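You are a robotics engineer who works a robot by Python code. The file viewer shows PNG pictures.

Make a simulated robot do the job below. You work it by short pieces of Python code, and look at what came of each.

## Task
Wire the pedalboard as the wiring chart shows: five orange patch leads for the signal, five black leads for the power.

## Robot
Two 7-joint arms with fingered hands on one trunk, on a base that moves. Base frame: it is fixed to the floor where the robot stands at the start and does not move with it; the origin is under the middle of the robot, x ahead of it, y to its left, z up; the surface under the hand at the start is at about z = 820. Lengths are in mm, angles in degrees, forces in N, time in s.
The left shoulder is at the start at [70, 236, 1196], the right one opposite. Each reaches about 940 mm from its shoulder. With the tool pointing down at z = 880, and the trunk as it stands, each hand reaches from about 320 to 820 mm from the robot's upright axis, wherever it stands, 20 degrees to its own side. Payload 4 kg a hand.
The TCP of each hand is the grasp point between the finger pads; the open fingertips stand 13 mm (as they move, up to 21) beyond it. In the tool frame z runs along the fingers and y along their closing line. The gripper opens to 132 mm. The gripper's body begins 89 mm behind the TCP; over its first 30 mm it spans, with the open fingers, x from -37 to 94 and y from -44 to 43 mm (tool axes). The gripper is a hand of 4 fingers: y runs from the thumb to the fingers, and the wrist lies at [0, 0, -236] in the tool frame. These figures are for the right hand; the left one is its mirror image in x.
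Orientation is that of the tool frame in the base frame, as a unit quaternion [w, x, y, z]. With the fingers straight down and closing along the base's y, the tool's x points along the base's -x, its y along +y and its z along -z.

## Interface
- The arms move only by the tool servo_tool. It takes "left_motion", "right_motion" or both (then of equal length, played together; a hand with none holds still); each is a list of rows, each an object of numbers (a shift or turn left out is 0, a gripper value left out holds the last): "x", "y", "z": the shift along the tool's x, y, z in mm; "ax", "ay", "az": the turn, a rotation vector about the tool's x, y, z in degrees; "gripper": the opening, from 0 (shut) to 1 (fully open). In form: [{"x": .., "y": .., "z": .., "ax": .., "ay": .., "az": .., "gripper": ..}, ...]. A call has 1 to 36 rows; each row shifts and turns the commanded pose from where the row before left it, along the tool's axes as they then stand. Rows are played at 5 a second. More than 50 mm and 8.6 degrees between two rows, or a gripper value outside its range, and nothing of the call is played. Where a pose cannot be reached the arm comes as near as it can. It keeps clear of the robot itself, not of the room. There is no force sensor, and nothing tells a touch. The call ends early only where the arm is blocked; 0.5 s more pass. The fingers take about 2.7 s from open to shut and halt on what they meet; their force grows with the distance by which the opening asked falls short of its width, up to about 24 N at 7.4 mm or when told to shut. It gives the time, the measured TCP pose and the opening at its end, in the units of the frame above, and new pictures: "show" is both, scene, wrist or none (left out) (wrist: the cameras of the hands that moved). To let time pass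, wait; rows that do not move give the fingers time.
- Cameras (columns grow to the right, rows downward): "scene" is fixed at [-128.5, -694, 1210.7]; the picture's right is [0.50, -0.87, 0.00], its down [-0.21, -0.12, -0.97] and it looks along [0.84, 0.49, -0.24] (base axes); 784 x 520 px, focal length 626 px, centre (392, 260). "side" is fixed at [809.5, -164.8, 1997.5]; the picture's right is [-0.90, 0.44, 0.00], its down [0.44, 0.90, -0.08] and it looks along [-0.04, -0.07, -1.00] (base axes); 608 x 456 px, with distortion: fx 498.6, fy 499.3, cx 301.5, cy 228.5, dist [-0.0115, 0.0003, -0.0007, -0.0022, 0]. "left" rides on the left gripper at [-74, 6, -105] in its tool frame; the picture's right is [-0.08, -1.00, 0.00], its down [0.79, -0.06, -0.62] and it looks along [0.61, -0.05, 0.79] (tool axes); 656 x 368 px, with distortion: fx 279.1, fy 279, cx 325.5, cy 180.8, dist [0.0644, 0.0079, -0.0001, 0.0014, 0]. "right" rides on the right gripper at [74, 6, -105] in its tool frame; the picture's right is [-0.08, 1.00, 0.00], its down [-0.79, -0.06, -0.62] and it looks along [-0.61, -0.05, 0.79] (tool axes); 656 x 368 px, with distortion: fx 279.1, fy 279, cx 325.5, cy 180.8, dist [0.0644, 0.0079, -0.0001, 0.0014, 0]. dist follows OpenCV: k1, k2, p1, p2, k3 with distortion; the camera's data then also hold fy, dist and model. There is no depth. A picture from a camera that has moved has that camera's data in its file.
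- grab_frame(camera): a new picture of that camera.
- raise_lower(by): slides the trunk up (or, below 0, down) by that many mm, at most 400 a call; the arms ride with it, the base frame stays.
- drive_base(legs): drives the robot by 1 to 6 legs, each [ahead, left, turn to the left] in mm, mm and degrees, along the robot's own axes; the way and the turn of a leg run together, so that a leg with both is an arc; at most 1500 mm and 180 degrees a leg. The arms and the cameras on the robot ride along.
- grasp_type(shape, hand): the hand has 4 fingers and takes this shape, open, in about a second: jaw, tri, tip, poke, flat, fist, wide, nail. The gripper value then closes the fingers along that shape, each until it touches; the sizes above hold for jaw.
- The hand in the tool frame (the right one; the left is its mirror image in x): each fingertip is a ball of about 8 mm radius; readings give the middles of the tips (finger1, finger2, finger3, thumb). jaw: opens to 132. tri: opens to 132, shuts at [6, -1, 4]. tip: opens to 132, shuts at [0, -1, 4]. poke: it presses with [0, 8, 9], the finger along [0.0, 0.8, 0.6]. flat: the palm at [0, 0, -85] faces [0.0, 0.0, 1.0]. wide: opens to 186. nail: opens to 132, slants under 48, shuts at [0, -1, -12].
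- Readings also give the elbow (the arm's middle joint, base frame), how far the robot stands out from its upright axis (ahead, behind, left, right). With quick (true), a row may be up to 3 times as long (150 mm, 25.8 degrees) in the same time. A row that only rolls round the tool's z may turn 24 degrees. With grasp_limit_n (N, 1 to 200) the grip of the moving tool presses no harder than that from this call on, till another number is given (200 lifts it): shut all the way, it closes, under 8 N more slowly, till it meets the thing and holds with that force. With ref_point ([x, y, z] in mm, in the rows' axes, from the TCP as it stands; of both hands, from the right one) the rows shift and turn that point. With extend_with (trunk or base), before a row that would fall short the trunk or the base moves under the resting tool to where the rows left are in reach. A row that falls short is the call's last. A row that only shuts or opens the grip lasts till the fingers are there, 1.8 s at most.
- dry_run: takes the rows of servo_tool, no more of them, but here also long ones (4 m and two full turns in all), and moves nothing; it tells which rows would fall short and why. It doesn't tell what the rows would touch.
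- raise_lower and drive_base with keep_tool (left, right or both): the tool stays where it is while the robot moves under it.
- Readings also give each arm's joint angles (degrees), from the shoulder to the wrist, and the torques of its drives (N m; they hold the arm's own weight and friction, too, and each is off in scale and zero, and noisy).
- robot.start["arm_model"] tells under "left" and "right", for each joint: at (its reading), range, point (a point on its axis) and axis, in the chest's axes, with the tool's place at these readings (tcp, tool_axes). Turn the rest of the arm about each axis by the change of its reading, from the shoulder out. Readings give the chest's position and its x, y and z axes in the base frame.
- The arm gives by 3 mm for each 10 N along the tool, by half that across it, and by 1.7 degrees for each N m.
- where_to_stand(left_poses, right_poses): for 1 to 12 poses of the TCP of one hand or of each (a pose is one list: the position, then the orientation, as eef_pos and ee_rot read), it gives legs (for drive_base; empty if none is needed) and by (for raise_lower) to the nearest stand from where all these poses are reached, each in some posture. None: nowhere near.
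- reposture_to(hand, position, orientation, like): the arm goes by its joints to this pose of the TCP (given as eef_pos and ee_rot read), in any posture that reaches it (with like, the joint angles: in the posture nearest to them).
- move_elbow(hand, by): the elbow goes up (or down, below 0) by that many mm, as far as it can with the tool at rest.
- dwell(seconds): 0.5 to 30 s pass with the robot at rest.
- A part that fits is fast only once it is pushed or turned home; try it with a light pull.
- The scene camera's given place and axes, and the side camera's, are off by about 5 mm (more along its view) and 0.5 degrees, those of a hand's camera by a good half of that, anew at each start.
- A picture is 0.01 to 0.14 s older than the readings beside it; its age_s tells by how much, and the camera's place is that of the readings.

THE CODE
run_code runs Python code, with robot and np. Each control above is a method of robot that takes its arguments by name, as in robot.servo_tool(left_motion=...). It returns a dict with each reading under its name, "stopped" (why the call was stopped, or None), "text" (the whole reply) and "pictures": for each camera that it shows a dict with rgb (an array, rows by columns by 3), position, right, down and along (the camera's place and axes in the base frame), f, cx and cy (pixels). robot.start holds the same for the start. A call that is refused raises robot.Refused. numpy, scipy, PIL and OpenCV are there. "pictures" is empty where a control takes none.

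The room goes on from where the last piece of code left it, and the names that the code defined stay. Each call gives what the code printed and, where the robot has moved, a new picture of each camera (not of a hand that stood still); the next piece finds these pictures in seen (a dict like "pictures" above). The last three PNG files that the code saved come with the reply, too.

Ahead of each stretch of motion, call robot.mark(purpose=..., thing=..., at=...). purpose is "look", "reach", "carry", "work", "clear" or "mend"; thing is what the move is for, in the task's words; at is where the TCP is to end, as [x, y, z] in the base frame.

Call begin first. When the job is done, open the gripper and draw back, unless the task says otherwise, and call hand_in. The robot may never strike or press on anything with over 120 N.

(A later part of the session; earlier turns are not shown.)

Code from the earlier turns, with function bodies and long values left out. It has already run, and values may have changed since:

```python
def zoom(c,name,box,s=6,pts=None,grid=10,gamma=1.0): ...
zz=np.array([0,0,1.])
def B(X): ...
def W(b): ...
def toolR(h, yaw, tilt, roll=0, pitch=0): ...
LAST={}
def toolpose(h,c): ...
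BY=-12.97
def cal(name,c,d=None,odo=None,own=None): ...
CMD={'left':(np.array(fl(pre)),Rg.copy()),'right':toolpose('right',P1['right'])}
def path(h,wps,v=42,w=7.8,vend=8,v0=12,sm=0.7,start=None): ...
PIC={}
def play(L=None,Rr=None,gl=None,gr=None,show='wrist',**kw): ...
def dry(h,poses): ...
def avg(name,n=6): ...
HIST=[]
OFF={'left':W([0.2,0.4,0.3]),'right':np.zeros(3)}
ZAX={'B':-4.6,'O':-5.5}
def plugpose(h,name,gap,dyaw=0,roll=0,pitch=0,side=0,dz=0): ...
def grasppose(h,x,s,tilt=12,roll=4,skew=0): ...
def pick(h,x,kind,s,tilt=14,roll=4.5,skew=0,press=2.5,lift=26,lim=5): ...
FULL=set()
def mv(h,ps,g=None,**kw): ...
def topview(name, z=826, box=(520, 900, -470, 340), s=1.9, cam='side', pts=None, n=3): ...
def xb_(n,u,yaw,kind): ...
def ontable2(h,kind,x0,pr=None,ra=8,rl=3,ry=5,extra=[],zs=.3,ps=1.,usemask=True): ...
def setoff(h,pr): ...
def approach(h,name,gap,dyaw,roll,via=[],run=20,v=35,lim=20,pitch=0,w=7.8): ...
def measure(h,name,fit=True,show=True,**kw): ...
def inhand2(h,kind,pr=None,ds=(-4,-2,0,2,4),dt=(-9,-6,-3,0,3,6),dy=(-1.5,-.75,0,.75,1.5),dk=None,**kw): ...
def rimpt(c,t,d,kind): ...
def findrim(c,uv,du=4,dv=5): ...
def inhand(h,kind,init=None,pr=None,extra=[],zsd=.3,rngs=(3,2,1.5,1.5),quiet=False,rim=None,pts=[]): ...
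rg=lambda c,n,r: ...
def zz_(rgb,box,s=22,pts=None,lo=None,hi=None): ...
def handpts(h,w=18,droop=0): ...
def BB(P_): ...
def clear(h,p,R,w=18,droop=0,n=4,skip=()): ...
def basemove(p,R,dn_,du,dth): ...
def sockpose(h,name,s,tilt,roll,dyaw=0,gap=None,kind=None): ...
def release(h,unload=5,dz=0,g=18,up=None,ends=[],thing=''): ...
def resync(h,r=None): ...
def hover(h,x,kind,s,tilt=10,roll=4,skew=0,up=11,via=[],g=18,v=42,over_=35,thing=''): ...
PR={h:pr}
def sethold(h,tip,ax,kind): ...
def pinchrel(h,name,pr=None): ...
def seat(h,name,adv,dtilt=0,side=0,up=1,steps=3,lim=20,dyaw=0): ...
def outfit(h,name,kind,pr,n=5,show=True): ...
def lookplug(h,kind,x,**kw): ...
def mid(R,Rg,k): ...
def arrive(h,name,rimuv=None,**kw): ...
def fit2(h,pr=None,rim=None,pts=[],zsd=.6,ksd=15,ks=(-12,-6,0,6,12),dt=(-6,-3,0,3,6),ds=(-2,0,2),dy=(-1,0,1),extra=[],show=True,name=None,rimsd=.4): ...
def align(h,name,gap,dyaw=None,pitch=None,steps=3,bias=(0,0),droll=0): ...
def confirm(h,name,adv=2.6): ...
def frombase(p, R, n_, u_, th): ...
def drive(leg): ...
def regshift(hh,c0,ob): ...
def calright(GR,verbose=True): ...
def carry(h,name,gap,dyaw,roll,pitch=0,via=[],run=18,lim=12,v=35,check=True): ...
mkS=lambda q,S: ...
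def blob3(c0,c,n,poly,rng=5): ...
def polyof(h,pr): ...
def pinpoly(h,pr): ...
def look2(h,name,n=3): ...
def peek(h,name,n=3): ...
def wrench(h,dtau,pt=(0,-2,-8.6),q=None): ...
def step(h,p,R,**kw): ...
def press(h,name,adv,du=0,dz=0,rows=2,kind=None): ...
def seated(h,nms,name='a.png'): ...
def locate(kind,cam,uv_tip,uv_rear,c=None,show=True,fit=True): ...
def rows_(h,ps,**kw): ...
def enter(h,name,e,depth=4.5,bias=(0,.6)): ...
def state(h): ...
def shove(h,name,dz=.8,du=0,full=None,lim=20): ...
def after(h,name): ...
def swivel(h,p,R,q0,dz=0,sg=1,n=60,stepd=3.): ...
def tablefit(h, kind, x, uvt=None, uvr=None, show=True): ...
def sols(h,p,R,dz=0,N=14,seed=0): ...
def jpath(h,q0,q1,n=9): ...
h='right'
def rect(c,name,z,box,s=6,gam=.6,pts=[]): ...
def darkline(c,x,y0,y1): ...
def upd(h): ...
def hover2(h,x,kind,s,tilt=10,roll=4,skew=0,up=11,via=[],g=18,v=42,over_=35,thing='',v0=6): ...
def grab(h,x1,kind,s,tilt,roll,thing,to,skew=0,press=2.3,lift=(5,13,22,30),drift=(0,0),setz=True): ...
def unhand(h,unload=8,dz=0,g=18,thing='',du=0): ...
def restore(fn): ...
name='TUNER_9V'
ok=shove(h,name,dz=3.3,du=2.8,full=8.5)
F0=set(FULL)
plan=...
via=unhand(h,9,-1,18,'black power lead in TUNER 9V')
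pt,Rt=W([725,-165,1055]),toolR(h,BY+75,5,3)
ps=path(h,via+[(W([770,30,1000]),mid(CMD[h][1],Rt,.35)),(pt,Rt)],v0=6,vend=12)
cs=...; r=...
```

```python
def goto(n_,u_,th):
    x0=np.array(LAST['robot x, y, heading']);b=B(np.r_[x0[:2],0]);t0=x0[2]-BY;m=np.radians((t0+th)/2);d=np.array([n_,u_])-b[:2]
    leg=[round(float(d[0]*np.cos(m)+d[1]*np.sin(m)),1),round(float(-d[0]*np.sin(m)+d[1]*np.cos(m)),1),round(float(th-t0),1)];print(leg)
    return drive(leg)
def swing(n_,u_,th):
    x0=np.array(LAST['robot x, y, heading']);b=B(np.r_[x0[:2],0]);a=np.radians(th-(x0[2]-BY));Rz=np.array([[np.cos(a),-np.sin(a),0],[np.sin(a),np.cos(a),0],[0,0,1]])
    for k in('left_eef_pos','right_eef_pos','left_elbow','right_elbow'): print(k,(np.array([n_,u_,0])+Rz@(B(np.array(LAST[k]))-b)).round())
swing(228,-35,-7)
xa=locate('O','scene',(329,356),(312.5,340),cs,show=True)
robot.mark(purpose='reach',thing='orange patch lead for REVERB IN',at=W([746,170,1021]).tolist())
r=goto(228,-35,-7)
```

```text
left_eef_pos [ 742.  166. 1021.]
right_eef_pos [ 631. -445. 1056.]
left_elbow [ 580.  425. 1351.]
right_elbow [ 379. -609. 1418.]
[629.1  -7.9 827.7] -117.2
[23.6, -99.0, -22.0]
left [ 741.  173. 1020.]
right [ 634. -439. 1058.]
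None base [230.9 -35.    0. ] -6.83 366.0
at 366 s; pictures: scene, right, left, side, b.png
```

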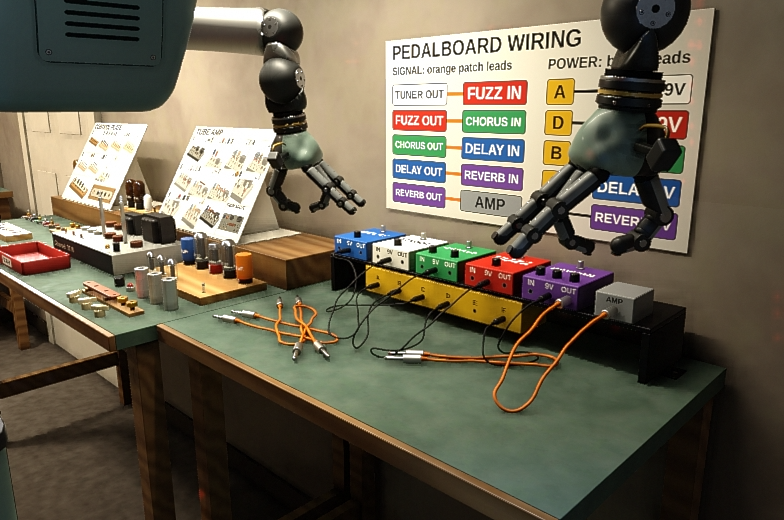

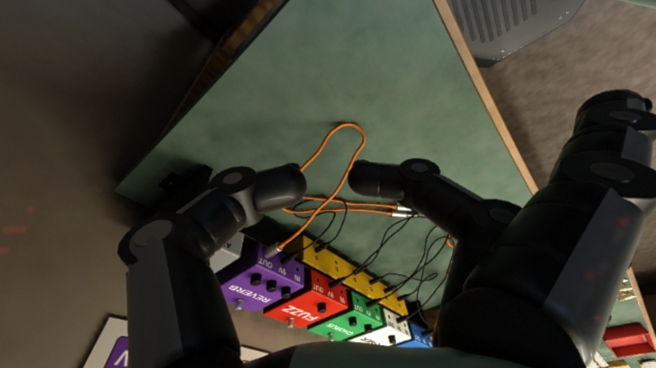

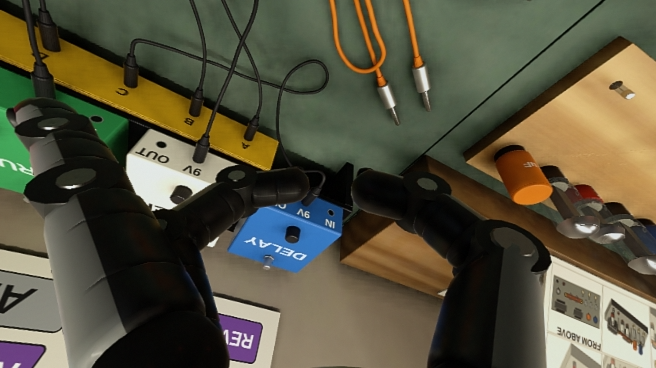

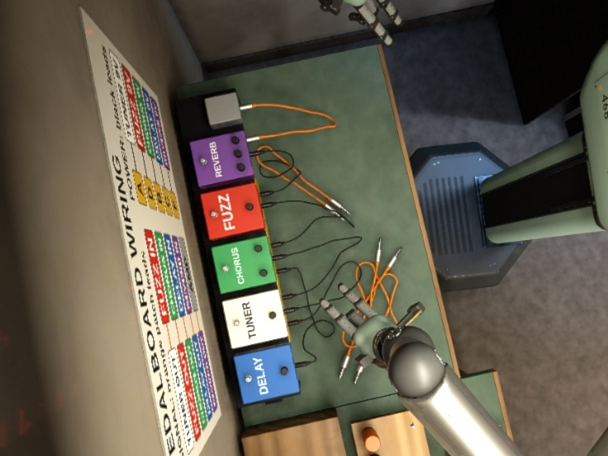

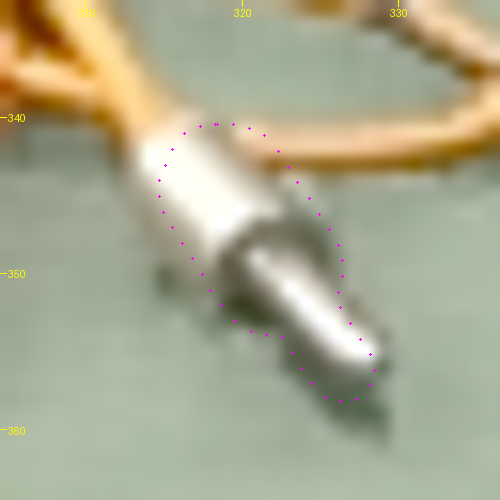

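```python
h='left';x=xb_(632,-8,-109.5,'O');OFF[h]=np.zeros(3)
r=hover2(h,x,'O',15,4,4,up=14,via=[(660,50,940,.75)],over_=25,thing='orange patch lead for REVERB IN',v0=10)
if r: x1=tablefit(h,'O',x)
```

```text
clear [(('table', 'idleR'), 7.4), (('table', 'idleF'), 10.7), (('table', 'palm'), 72.9)]
left rows 20 B [636.3   5.3 834.2] err [ 0.99 -0.85  1.31] [ 0.18 -0.01  0.45] w 18.4 tips [-0.1, 17.0, -11.4] [0.0, -18.9, -12.2] q [  73.   24. -115.   98.  -59.  -14.  -30.] t 370.9
fit tip [629.5  -9.6 827.5] yaw -111.6 pitch -0.9 [] sd [0.1 0.2 0.3 0.1 0.5] [(261, 0.27)]
[629.5  -9.6 827.5] -111.6 shift [-2.5 -1.6 -0.4]
at 371 s; pictures: scene, right, left, side, b.png
```

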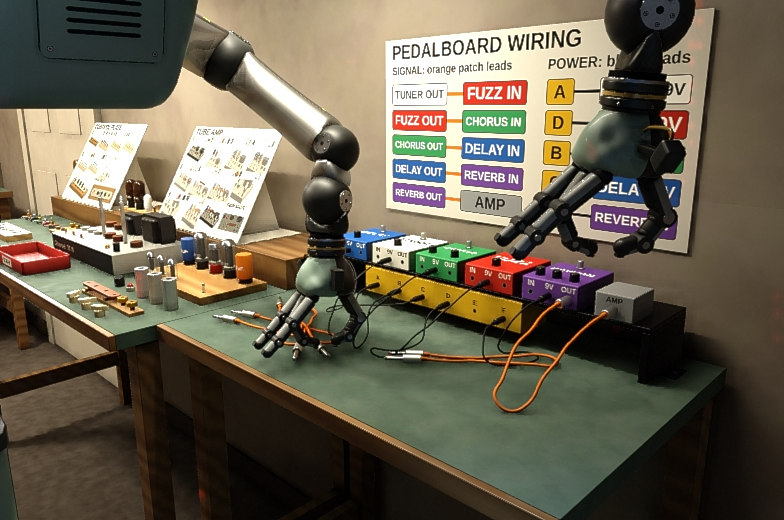

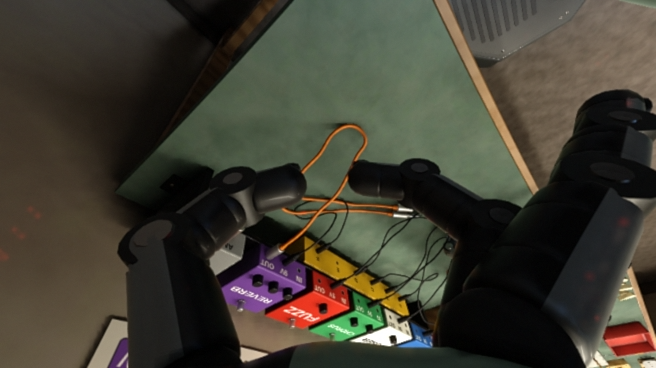

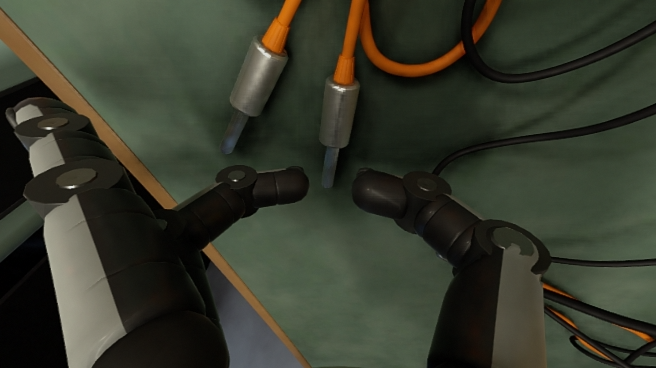

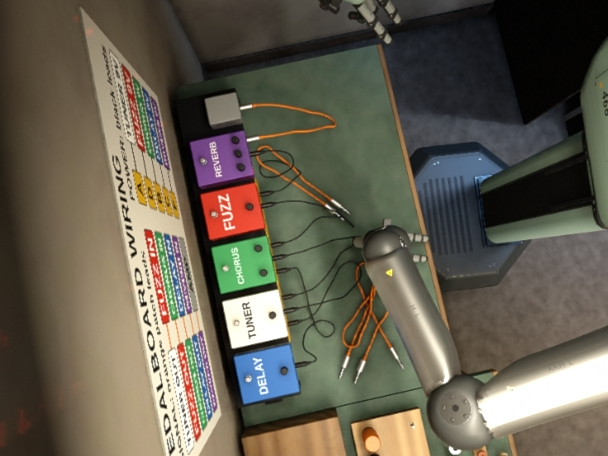

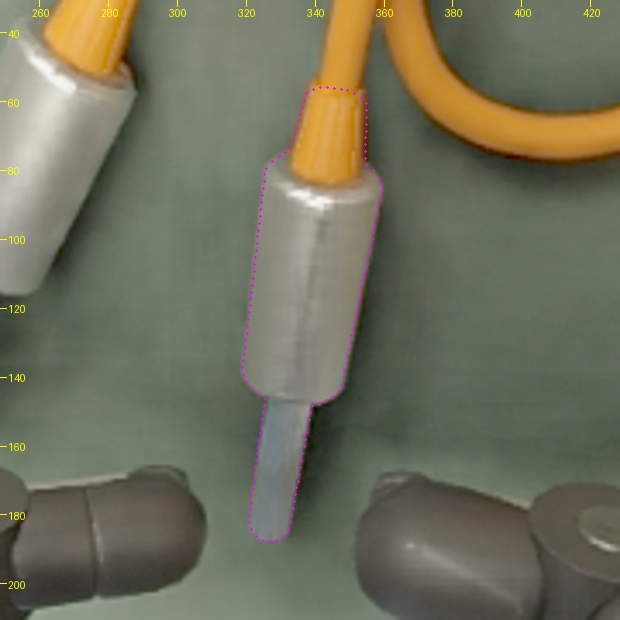

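```python
OFF[h][2]=(LAST[h+'_eef_pos'][2]+toolpose(h,HIST[-1][1])[0][2])/2-CMD[h][0][2];print(OFF[h])
robot.mark(purpose='reach',thing='orange patch lead for REVERB IN',at=grasppose(h,x1,15,4,4)[0].tolist())
tp,Rg,A1,A2=pick(h,x1,'O',15,4,4,0,press=1.2,lim=8)
x2=xb_(603,-118,-103,'O');p2,R2=grasppose(h,x2,15,4,4);p2[2]=tp[2]
robot.mark(purpose='carry',thing='orange patch lead for REVERB IN',at=p2.tolist())
r=mv(h,path(h,[(tp+W([-5,-12,5]),Rg),(p2+W([3,12,5]),R2),(p2+1.5*zz,R2)],v=22,vend=5,v0=5))
```

```text
[0.        0.        1.5482141]
left rows 4 B [636.5   3.5 817.6] err [ 3.19 -0.9   1.6 ] [ 0.14 -0.21  0.22] w 18.6 tips [-0.1, 17.0, -11.4] [0.1, -18.2, -12.5] q [  72.   22. -116.   95.  -57.  -14.  -34.] t 372.1
[17.06, -1.12, 7.07, 3.62, -0.24, -0.19, -0.13]
left rows 1 B [635.5   3.5 816.4] err [ 2.22 -0.97  0.44] [ 0.35 -0.   -0.04] w 2.8 tips [-0.1, 6.9, -11.2] [0.1, -11.5, -14.1] q [  72.   22. -116.   95.  -57.  -14.  -34.] t 373.4
left rows 8 B [ 606.  -103.4  819.7] err [1.37 0.13 2.25] [ 0.48  0.9  -0.33] w 0.0 tips [0.0, 6.0, -10.9] [-0.1, -10.9, -12.7] q [  68.    7. -112.   86.  -62.  -14.  -18.] t 375.4
at 375 s; pictures: scene, left, side
```

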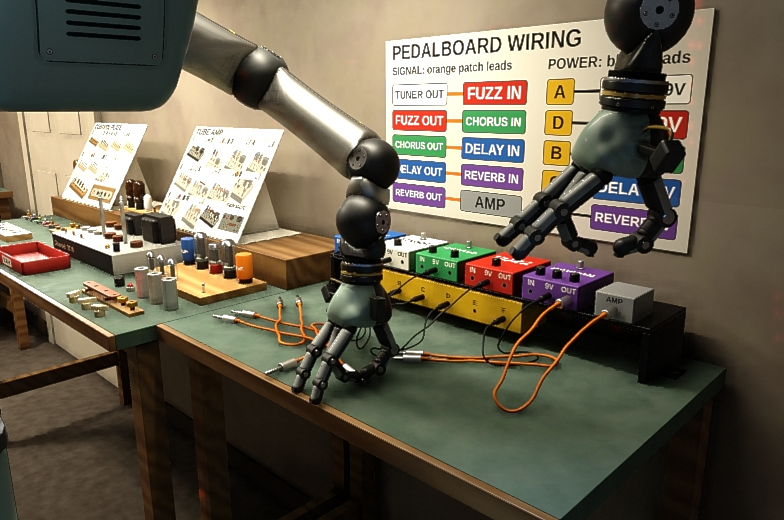

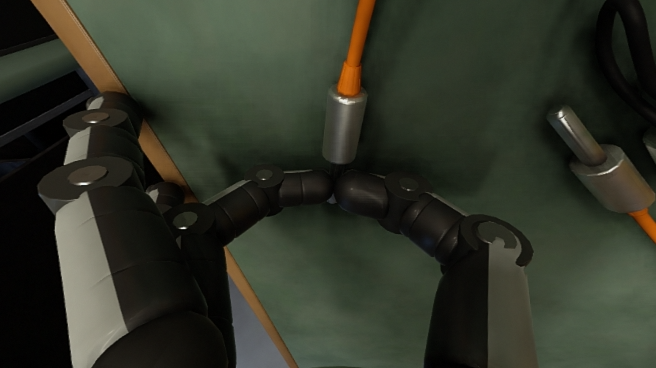

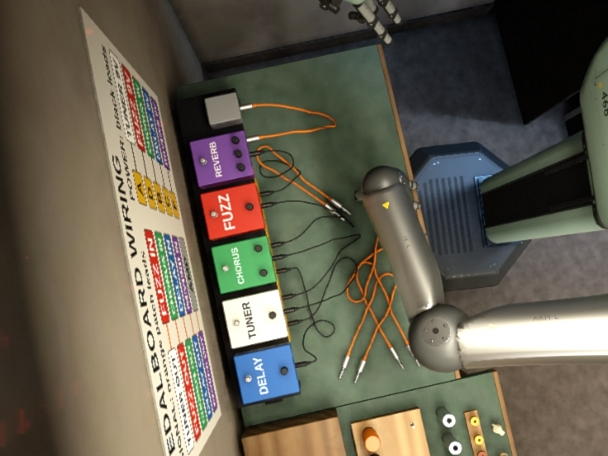

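```python
p,R=CMD[h];robot.mark(purpose='reach',thing='orange patch lead for REVERB IN',at=grasppose(h,x2,61,4,4.5)[0].tolist())
play(L=[(p,R)],gl=21,show='none')
x2=xb_(602,-119,-105,'O');tp,Rg=grasppose(h,x2,61,4,4.5);tp=tp-[0,0,1.5]
r=mv(h,path(h,[(p+W([2,10,12]),R),(tp+14*zz,Rg)],v=20,v0=6,vend=6),21)
x1=tablefit(h,'O',x2)
cs=cal('scene',avg('scene',3));zoom(cs,None,[205,285,400,405],6,gamma=.8).save('a.png')
```

```text
left rows 5 B [616.9 -61.4 830.8] err [ 0.84 -1.3  -0.6 ] [ 0.13 -0.06  0.26] w 20.4 tips [0.8, 17.1, -10.0] [-0.4, -20.3, -12.0] q [  70.   14. -112.   93.  -62.  -15.  -21.] t 378.4
fit tip [ 599.5 -111.8  827.9] yaw -112.8 pitch -0.4 [] sd [0.2 0.3 0.3 0.2 0.4] [(177, 0.31)]
[ 599.5 -111.8  827.9] -112.8 shift [-2.5  7.2 -0. ]
at 378 s; pictures: scene, left, side, b.png, a.png
```

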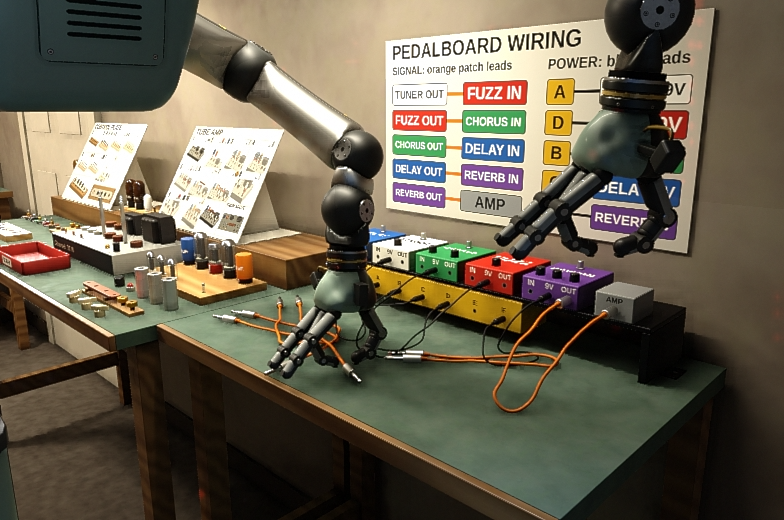

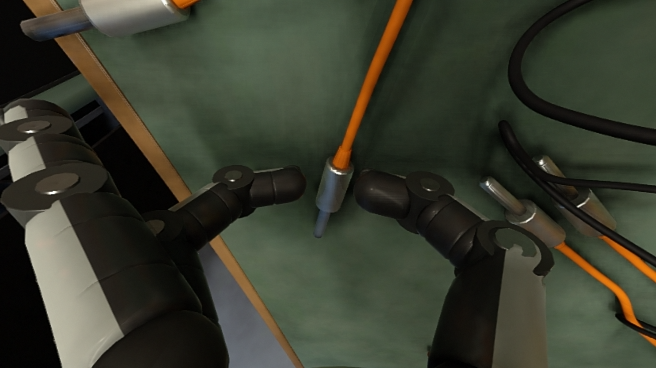

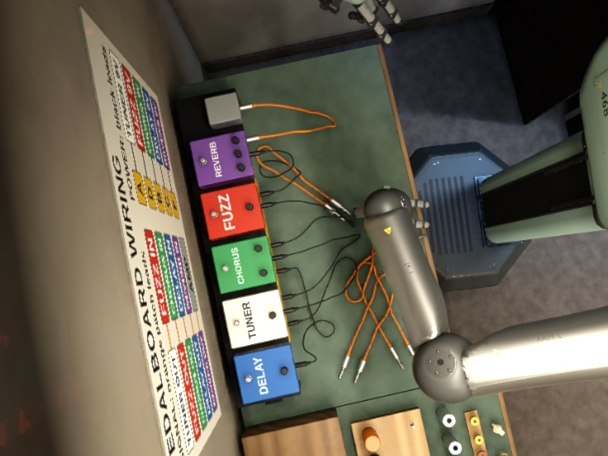

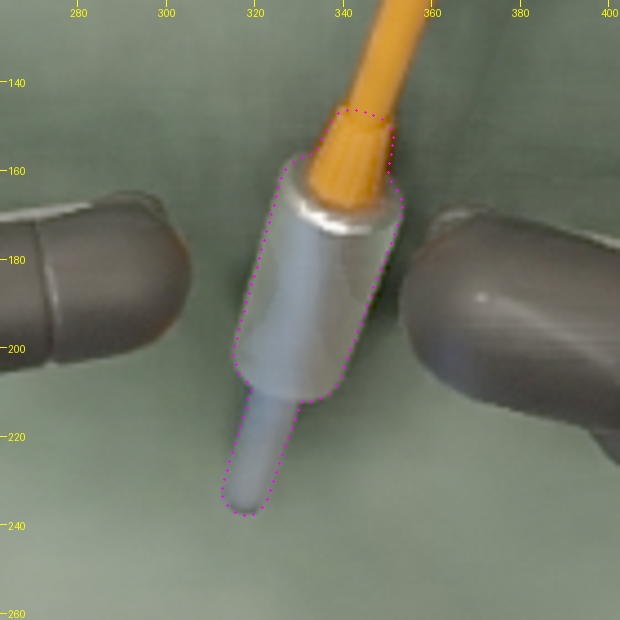

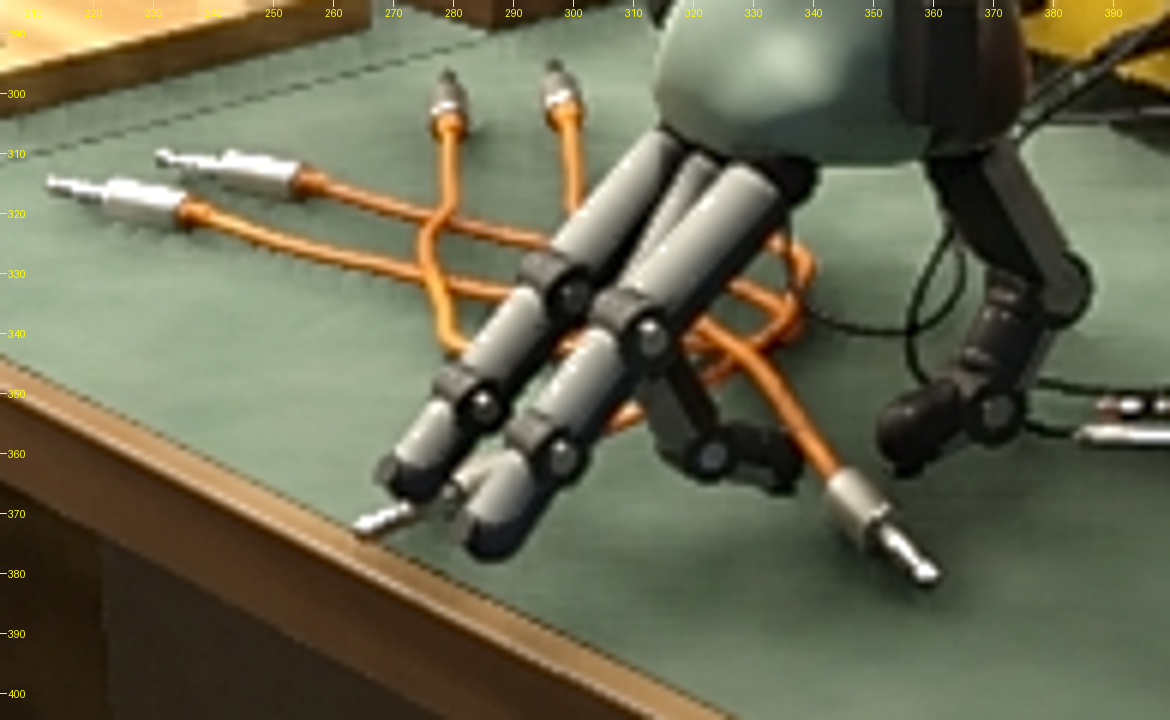

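```python
r=grab(h,x1,'O',61,4,4.5,'orange patch lead for REVERB IN','orange patch lead to REVERB IN',press=2.0,drift=(.2,-.2))
```

```text
OFF [ 0.   0.  -1.3]
left rows 6 B [622.1 -56.7 819.7] err [ 0.62 -1.32  1.17] [0.41 0.15 0.46] w 20.5 tips [0.8, 17.1, -10.0] [-0.4, -20.3, -12.0] q [  71.   13. -114.   90.  -60.  -13.  -30.] t 380.0
[18.61, -1.41, 8.61, 3.51, -0.02, -0.47, -0.09]
left rows 1 B [622.1 -56.3 819.6] err [ 0.66 -0.91  1.06] [0.42 0.15 0.49] w 1.9 tips [0.2, 7.6, -10.7] [0.4, -12.2, -13.1] q [  71.   13. -114.   90.  -60.  -13.  -30.] t 381.3
left rows 4 B [627.8 -62.4 848. ] err [ 0.4  -0.97 -0.56] [0.38 0.05 0.02] w 1.0 tips [0.2, 7.6, -10.7] [0.0, -12.1, -11.9] q [  73.   13. -112.   92.  -64.  -12.  -28.] t 382.9
at 383 s; pictures: scene, left, side, a.png
```

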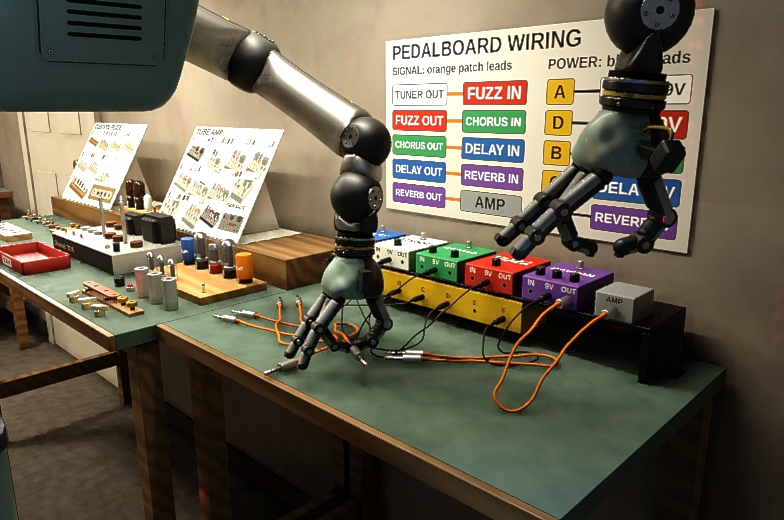

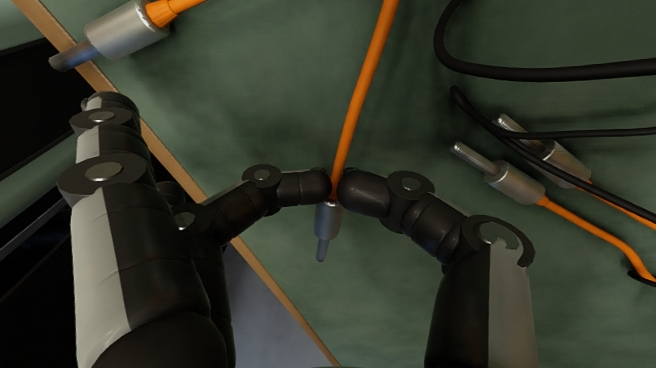

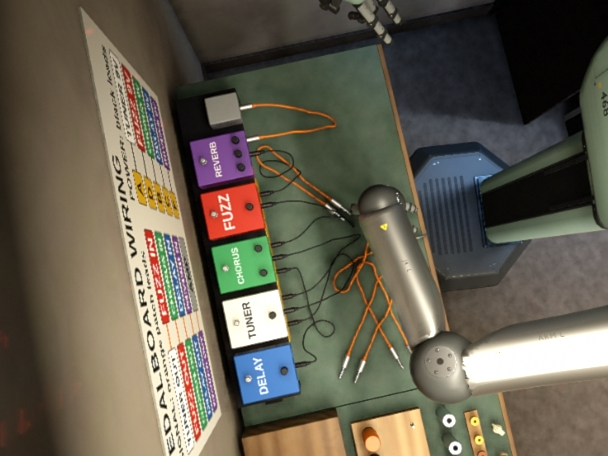

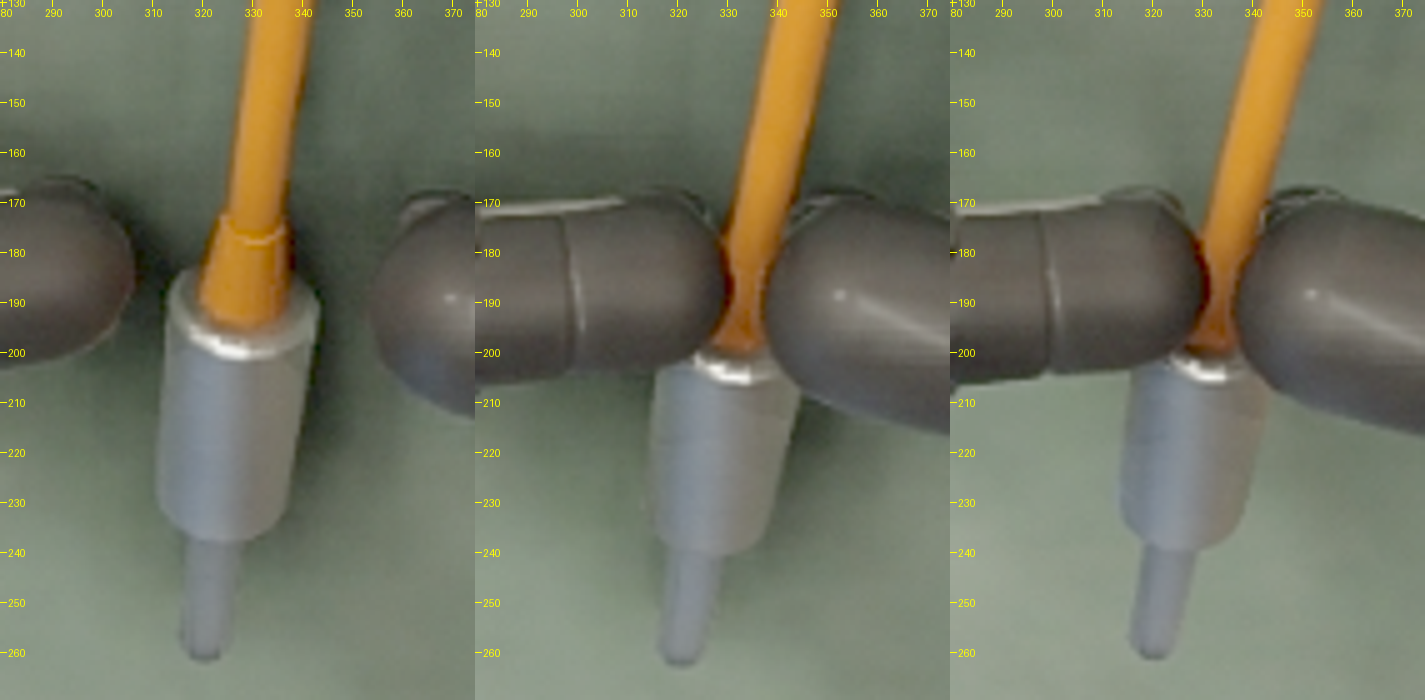

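```python
name='REVERB_IN';PIC[h]=avg(h,3);PR[h]=(CMD[h][0]+OFF[h],CMD[h][1]);sethold(h,[63,-1,-3],[-2.2,-8],'O');ZAX['O']=-8.0
x=fit2(h,rim=None,ks=(-1,0,1),dt=(-2,0,2),ds=(-1,0,1),dy=(0,),zsd=.4,ksd=5)
wp=[(W([640,-120,960]),toolR(h,BY-85,12,8)),(W([690,-215,1090]),toolR(h,BY-55,22,18)),(W([725,-255,1150]),toolR(h,BY-40,25,22))]
ps=path(h,wp,v=32,vend=10,v0=8);r=dry(h,ps)
```

```text
fit tip [ 602.5 -122.9  853.2] yaw -114.6 pitch -1.7 [] sd [0.6 0.8 0.7 0.3 0.5] [(111, 0.24)]
 in hand: tip [66.6 -0.4 -1.3] s 67.0 axis [-2.3 -8. ] tilt 5.8 skew 1.6 priors [-0.1 -0.2  0.3]
dry 14 every row is in reach
left fingertips at the last pose, as now bent (base frame): [[570.0, -447.0, 1173.0], [644.0, -411.0, 1161.0], [605.0, -474.0, 1186.0], [659.0, -400.0, 1155.0]]
at 383 s; pictures: scene, side, a.png
```

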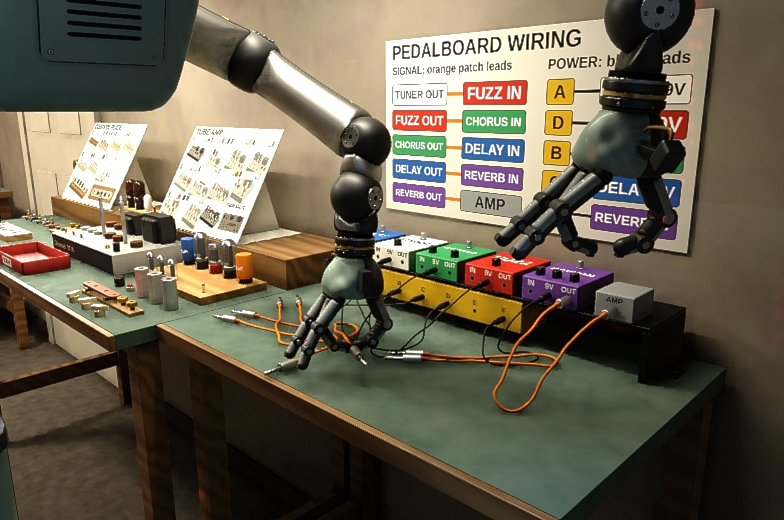

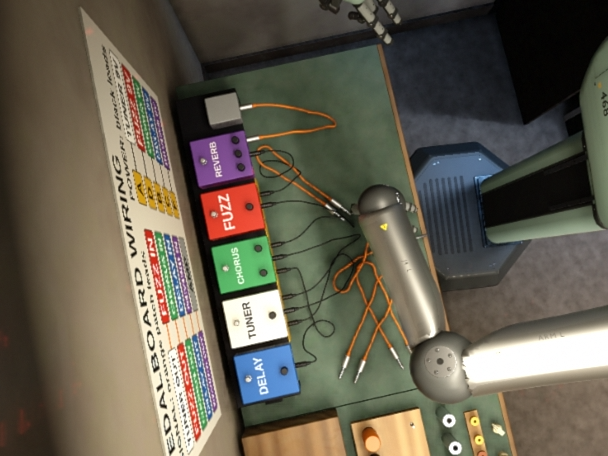

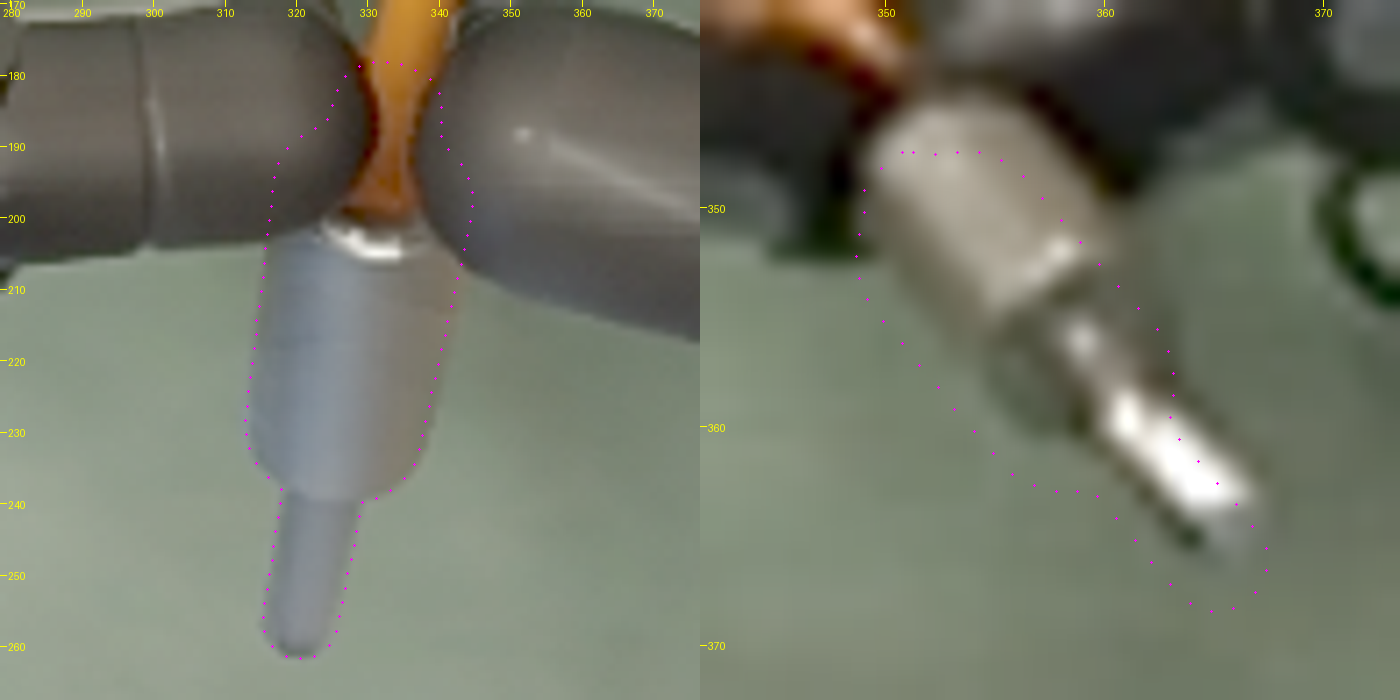

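```python
robot.mark(purpose='carry',thing='orange patch lead to REVERB IN',at=wp[-1][0].tolist());r=mv(h,ps)
cs=cal('scene',avg('scene',3));zoom(cs,None,[205,225,465,405],5,gamma=.8).save('a.png')
```

```text
left rows 14 B [ 725.1 -255.5 1148.6] err [ 0.07 -0.52 -1.44] [-0.1   0.01 -0.14] w 1.0 tips [0.2, 7.6, -10.7] [0.0, -12.1, -11.9] q [ 84.  12. -78.  97. -68. -10.  52.] t 386.6
at 389 s; pictures: scene, left, side, a.png
```

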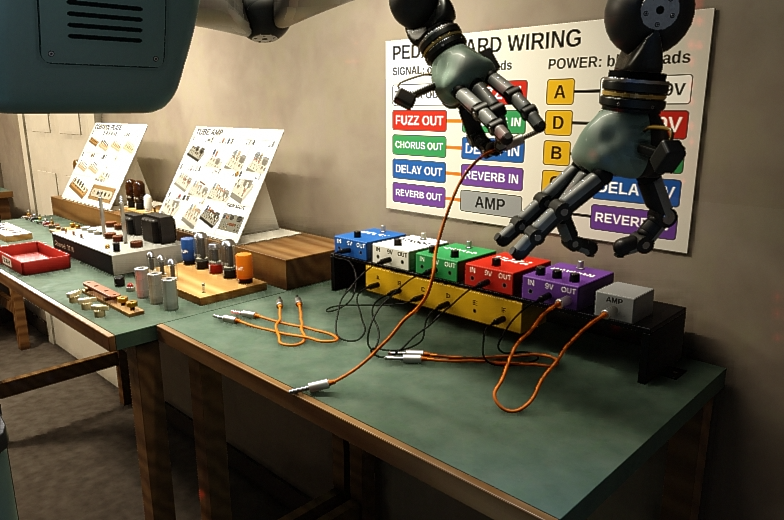

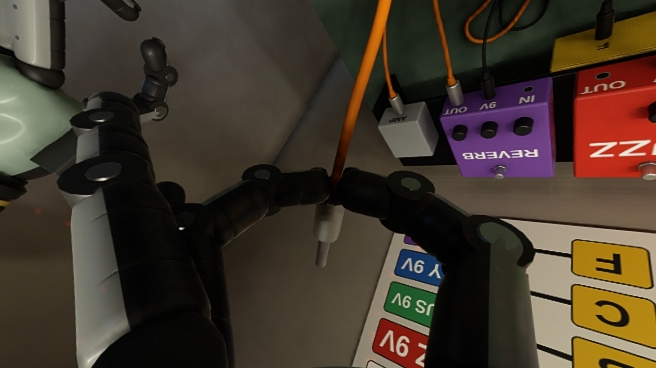

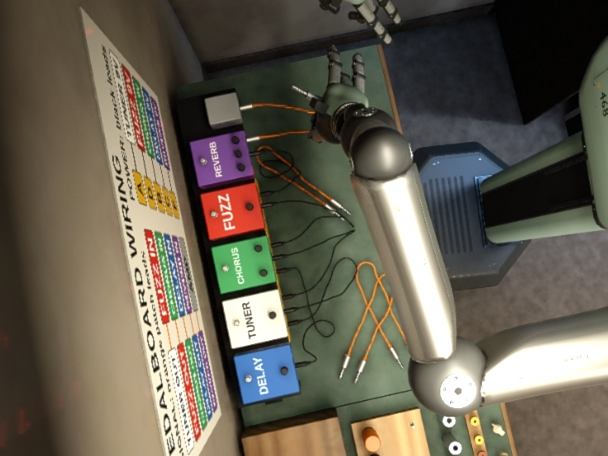

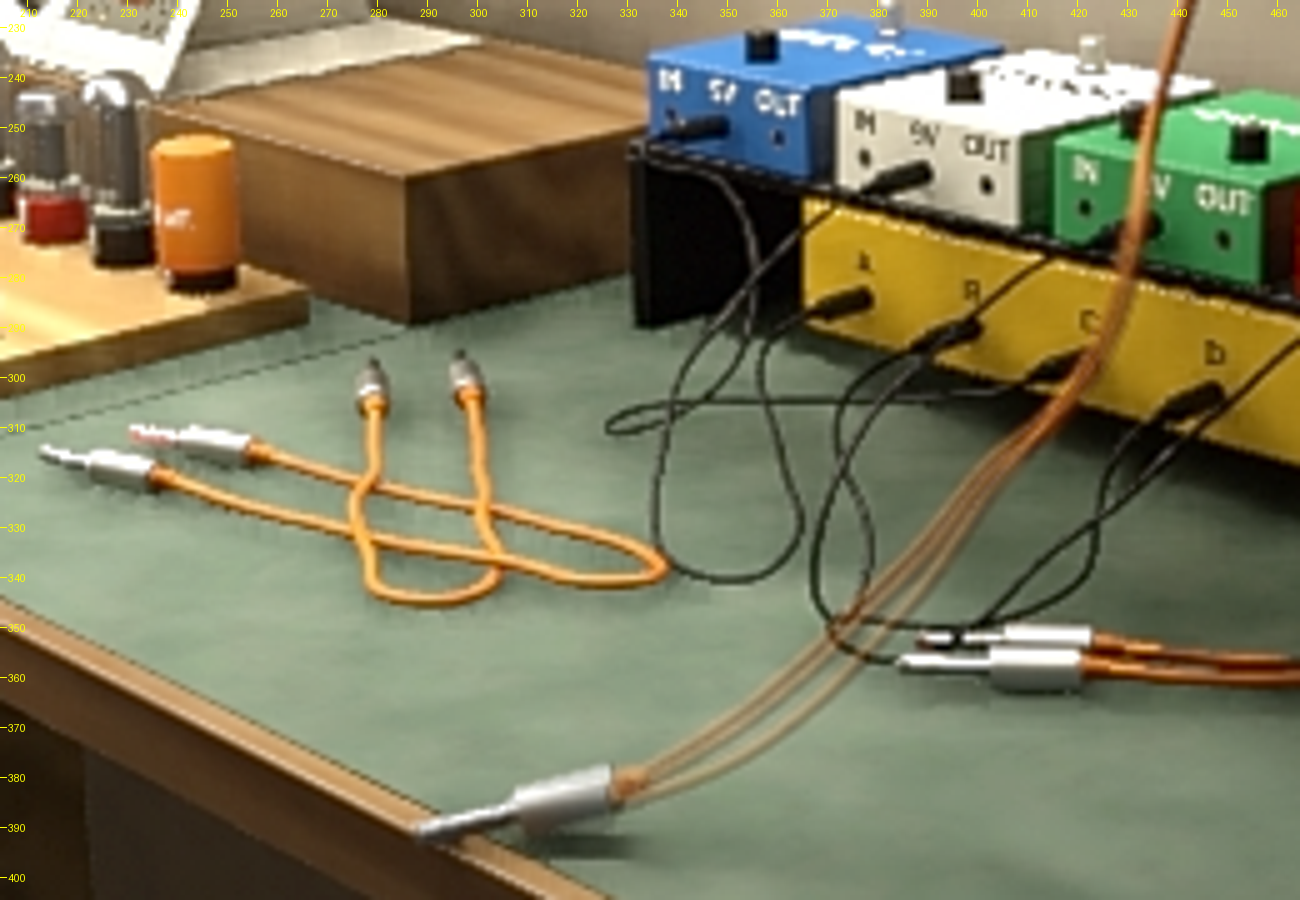

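```python
sethold(h,[65.5,-0.6,-4],[-2.3,-8],'O');OFF[h]=W([0,0,0.])
robot.mark(purpose='carry',thing='orange patch lead to REVERB IN',at=plugpose(h,name,14,-1,24,1)[0].tolist())
r=carry(h,name,14,-1,24,1,via=[(785,-275,1150,.25),(765,-285,1050,.55),(750,-240,965,.9)],v=32)
if r: pr,x=arrive(h,name)
```

```text
clearance at home [(('pedals', 'idleF'), 6.7), (('FUZZ_9V', 'thumb'), 9.9), (('REVERB_9V', 'finger'), 10.6), (('knobs', 'idleF'), 13.1)]
left rows 13 B [ 802.3 -217.4  913.4] err [-0.62 -0.96 -0.88] [ 0.31  0.23 -0.05] w 1.1 tips [0.2, 7.6, -10.7] [0.0, -12.1, -11.9] q [ 68.   5. -88.  62. -56. -10.  55.] t 392.0
 reg d [ 0.1  -0.41  0.08] [ 0.07 -0.   -0.05] res [('FUZZ_OUT', 0.2), ('REVERB_IN', 0.2)]
 rim [329.8 204.2] [334.  204.8] 88
 gap,side,up [13.89 -0.48  0.09] yaw -1.0 pitch 1.0
at 392 s; pictures: scene, left, side, a.png
```

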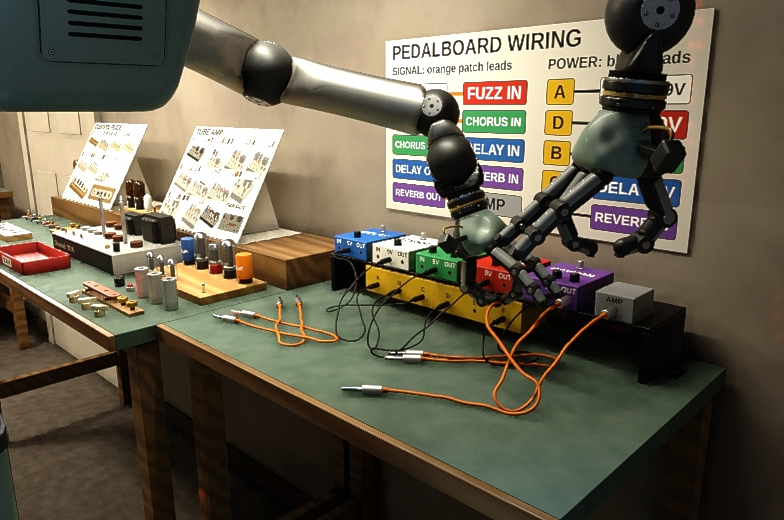

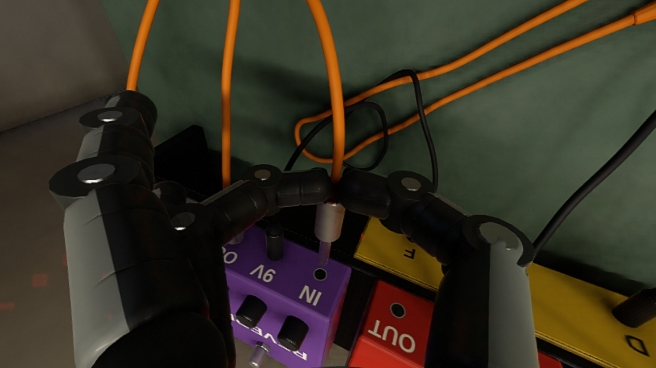

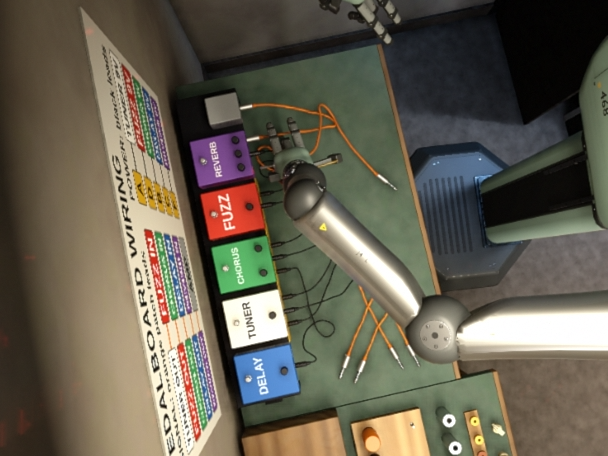

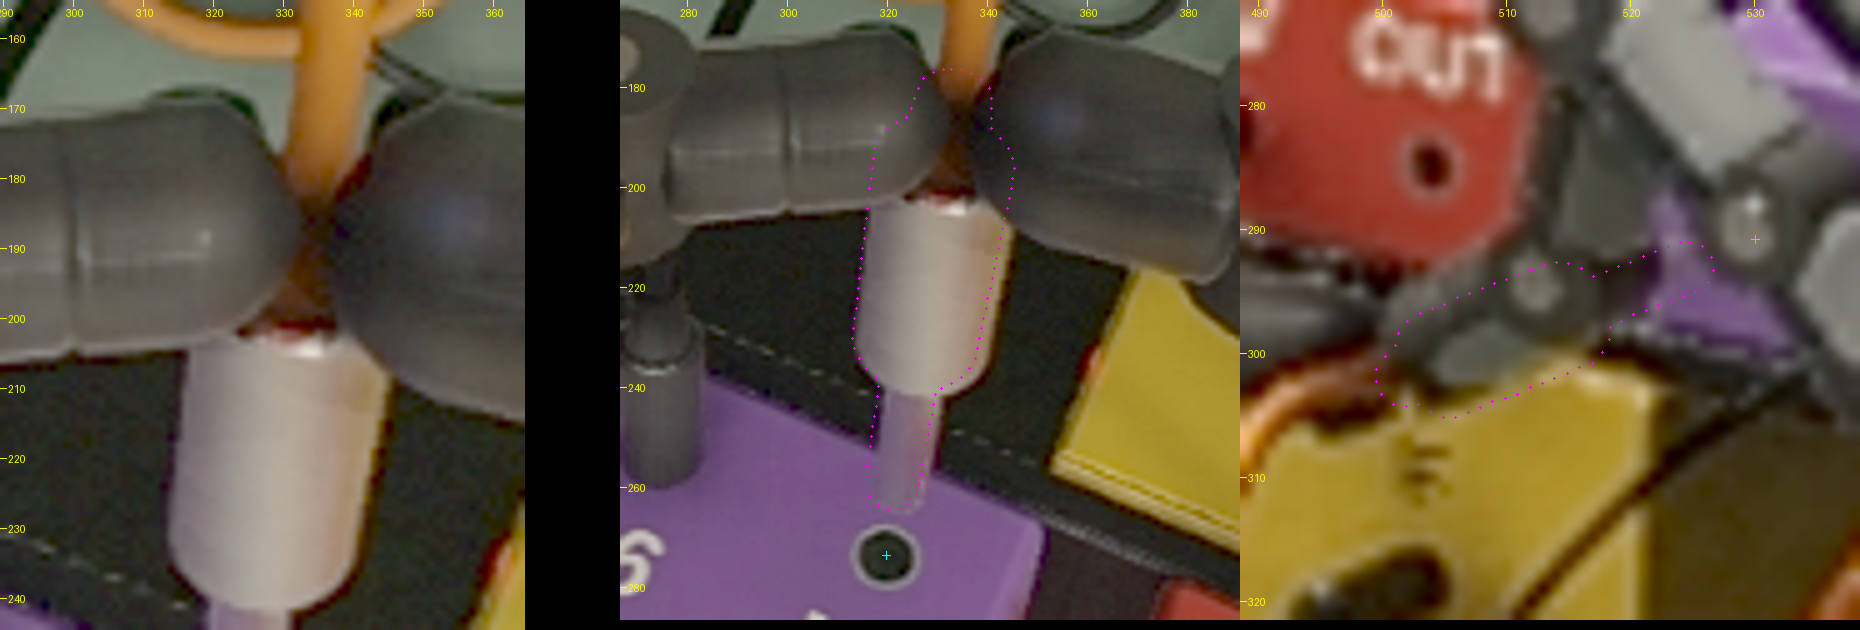

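```python
ZAX['O']=-8.4
x=fit2(h,rim=(332,205.4),ks=(-1,0),dt=(-1,0,1),ds=(0,1),dy=(0,),zsd=.5,name=name,ksd=5,rimsd=.6)
ps,cl=align(h,name,3.5,-1,1,4)
```

```text
fit tip [ 868.1 -212.3  922.5] yaw -1.0 pitch 1.0 [] sd [0.6 0.3 0.6 0.3 0.5] [(116, 0.23)]
 in hand: tip [65.5 -1.5 -5.1] s 65.6 axis [-2.5 -8.7] tilt 3.2 skew 0.8 priors [-0.6 -0.3  0.2 -0.2]
 gap,side,up [13.95  0.82  0.67] yaw -0.3 pitch 1.0
 clearance at home [(('pedals', 'idleF'), 5.3), (('REVERB_OUT', 'idleF'), 9.5), (('FUZZ_9V', 'thumb'), 9.6), (('REVERB_9V', 'finger'), 10.0)]
at 392 s; pictures: a.png
```

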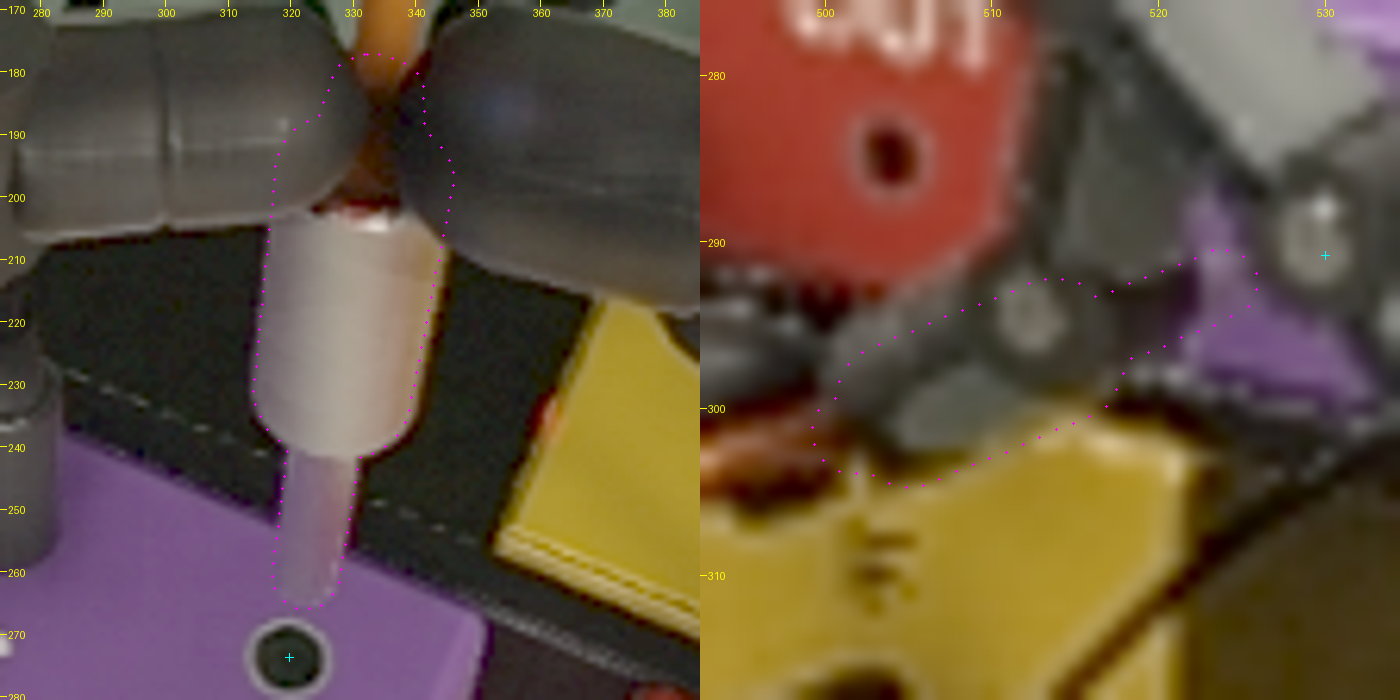

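```python
robot.mark(purpose='carry',thing='orange patch lead to REVERB IN',at=ps[-1][0].tolist())
r=mv(h,ps);pr,x,e=peek(h,name)
```

```text
left rows 4 B [ 815.5 -217.3  911.8] err [ 2.21 -0.73 -1.88] [0.38 0.21 0.09] w 1.1 tips [0.2, 7.6, -10.7] [0.0, -12.1, -11.9] q [ 68.   4. -88.  58. -56.  -8.  53.] t 393.3
 reg d [-0.14  0.54 -0.15] [-0.    0.    0.01] res [('FUZZ_OUT', 0.0)]
 target (array([-0.7,  0.1]), 0.07909427436183245, 25, 0.91)
 reg d [ 0.66  0.77 -0.8 ] [ 0.07  0.02 -0.03] res [('FUZZ_OUT', 0.2), ('REVERB_IN', 0.1), ('REVERB_IN', 0.1), ('REVERB_IN', 0.1)]
 gap,side,up [ 2.85  0.8  -0.83] yaw -1.0 pitch 1.0 pinch [68.5  1.9 -1.9] [23.65, -3.52, 9.43, 3.61, 0.9, -0.26, -0.17]
at 393 s; pictures: scene, left, side, a.png
```

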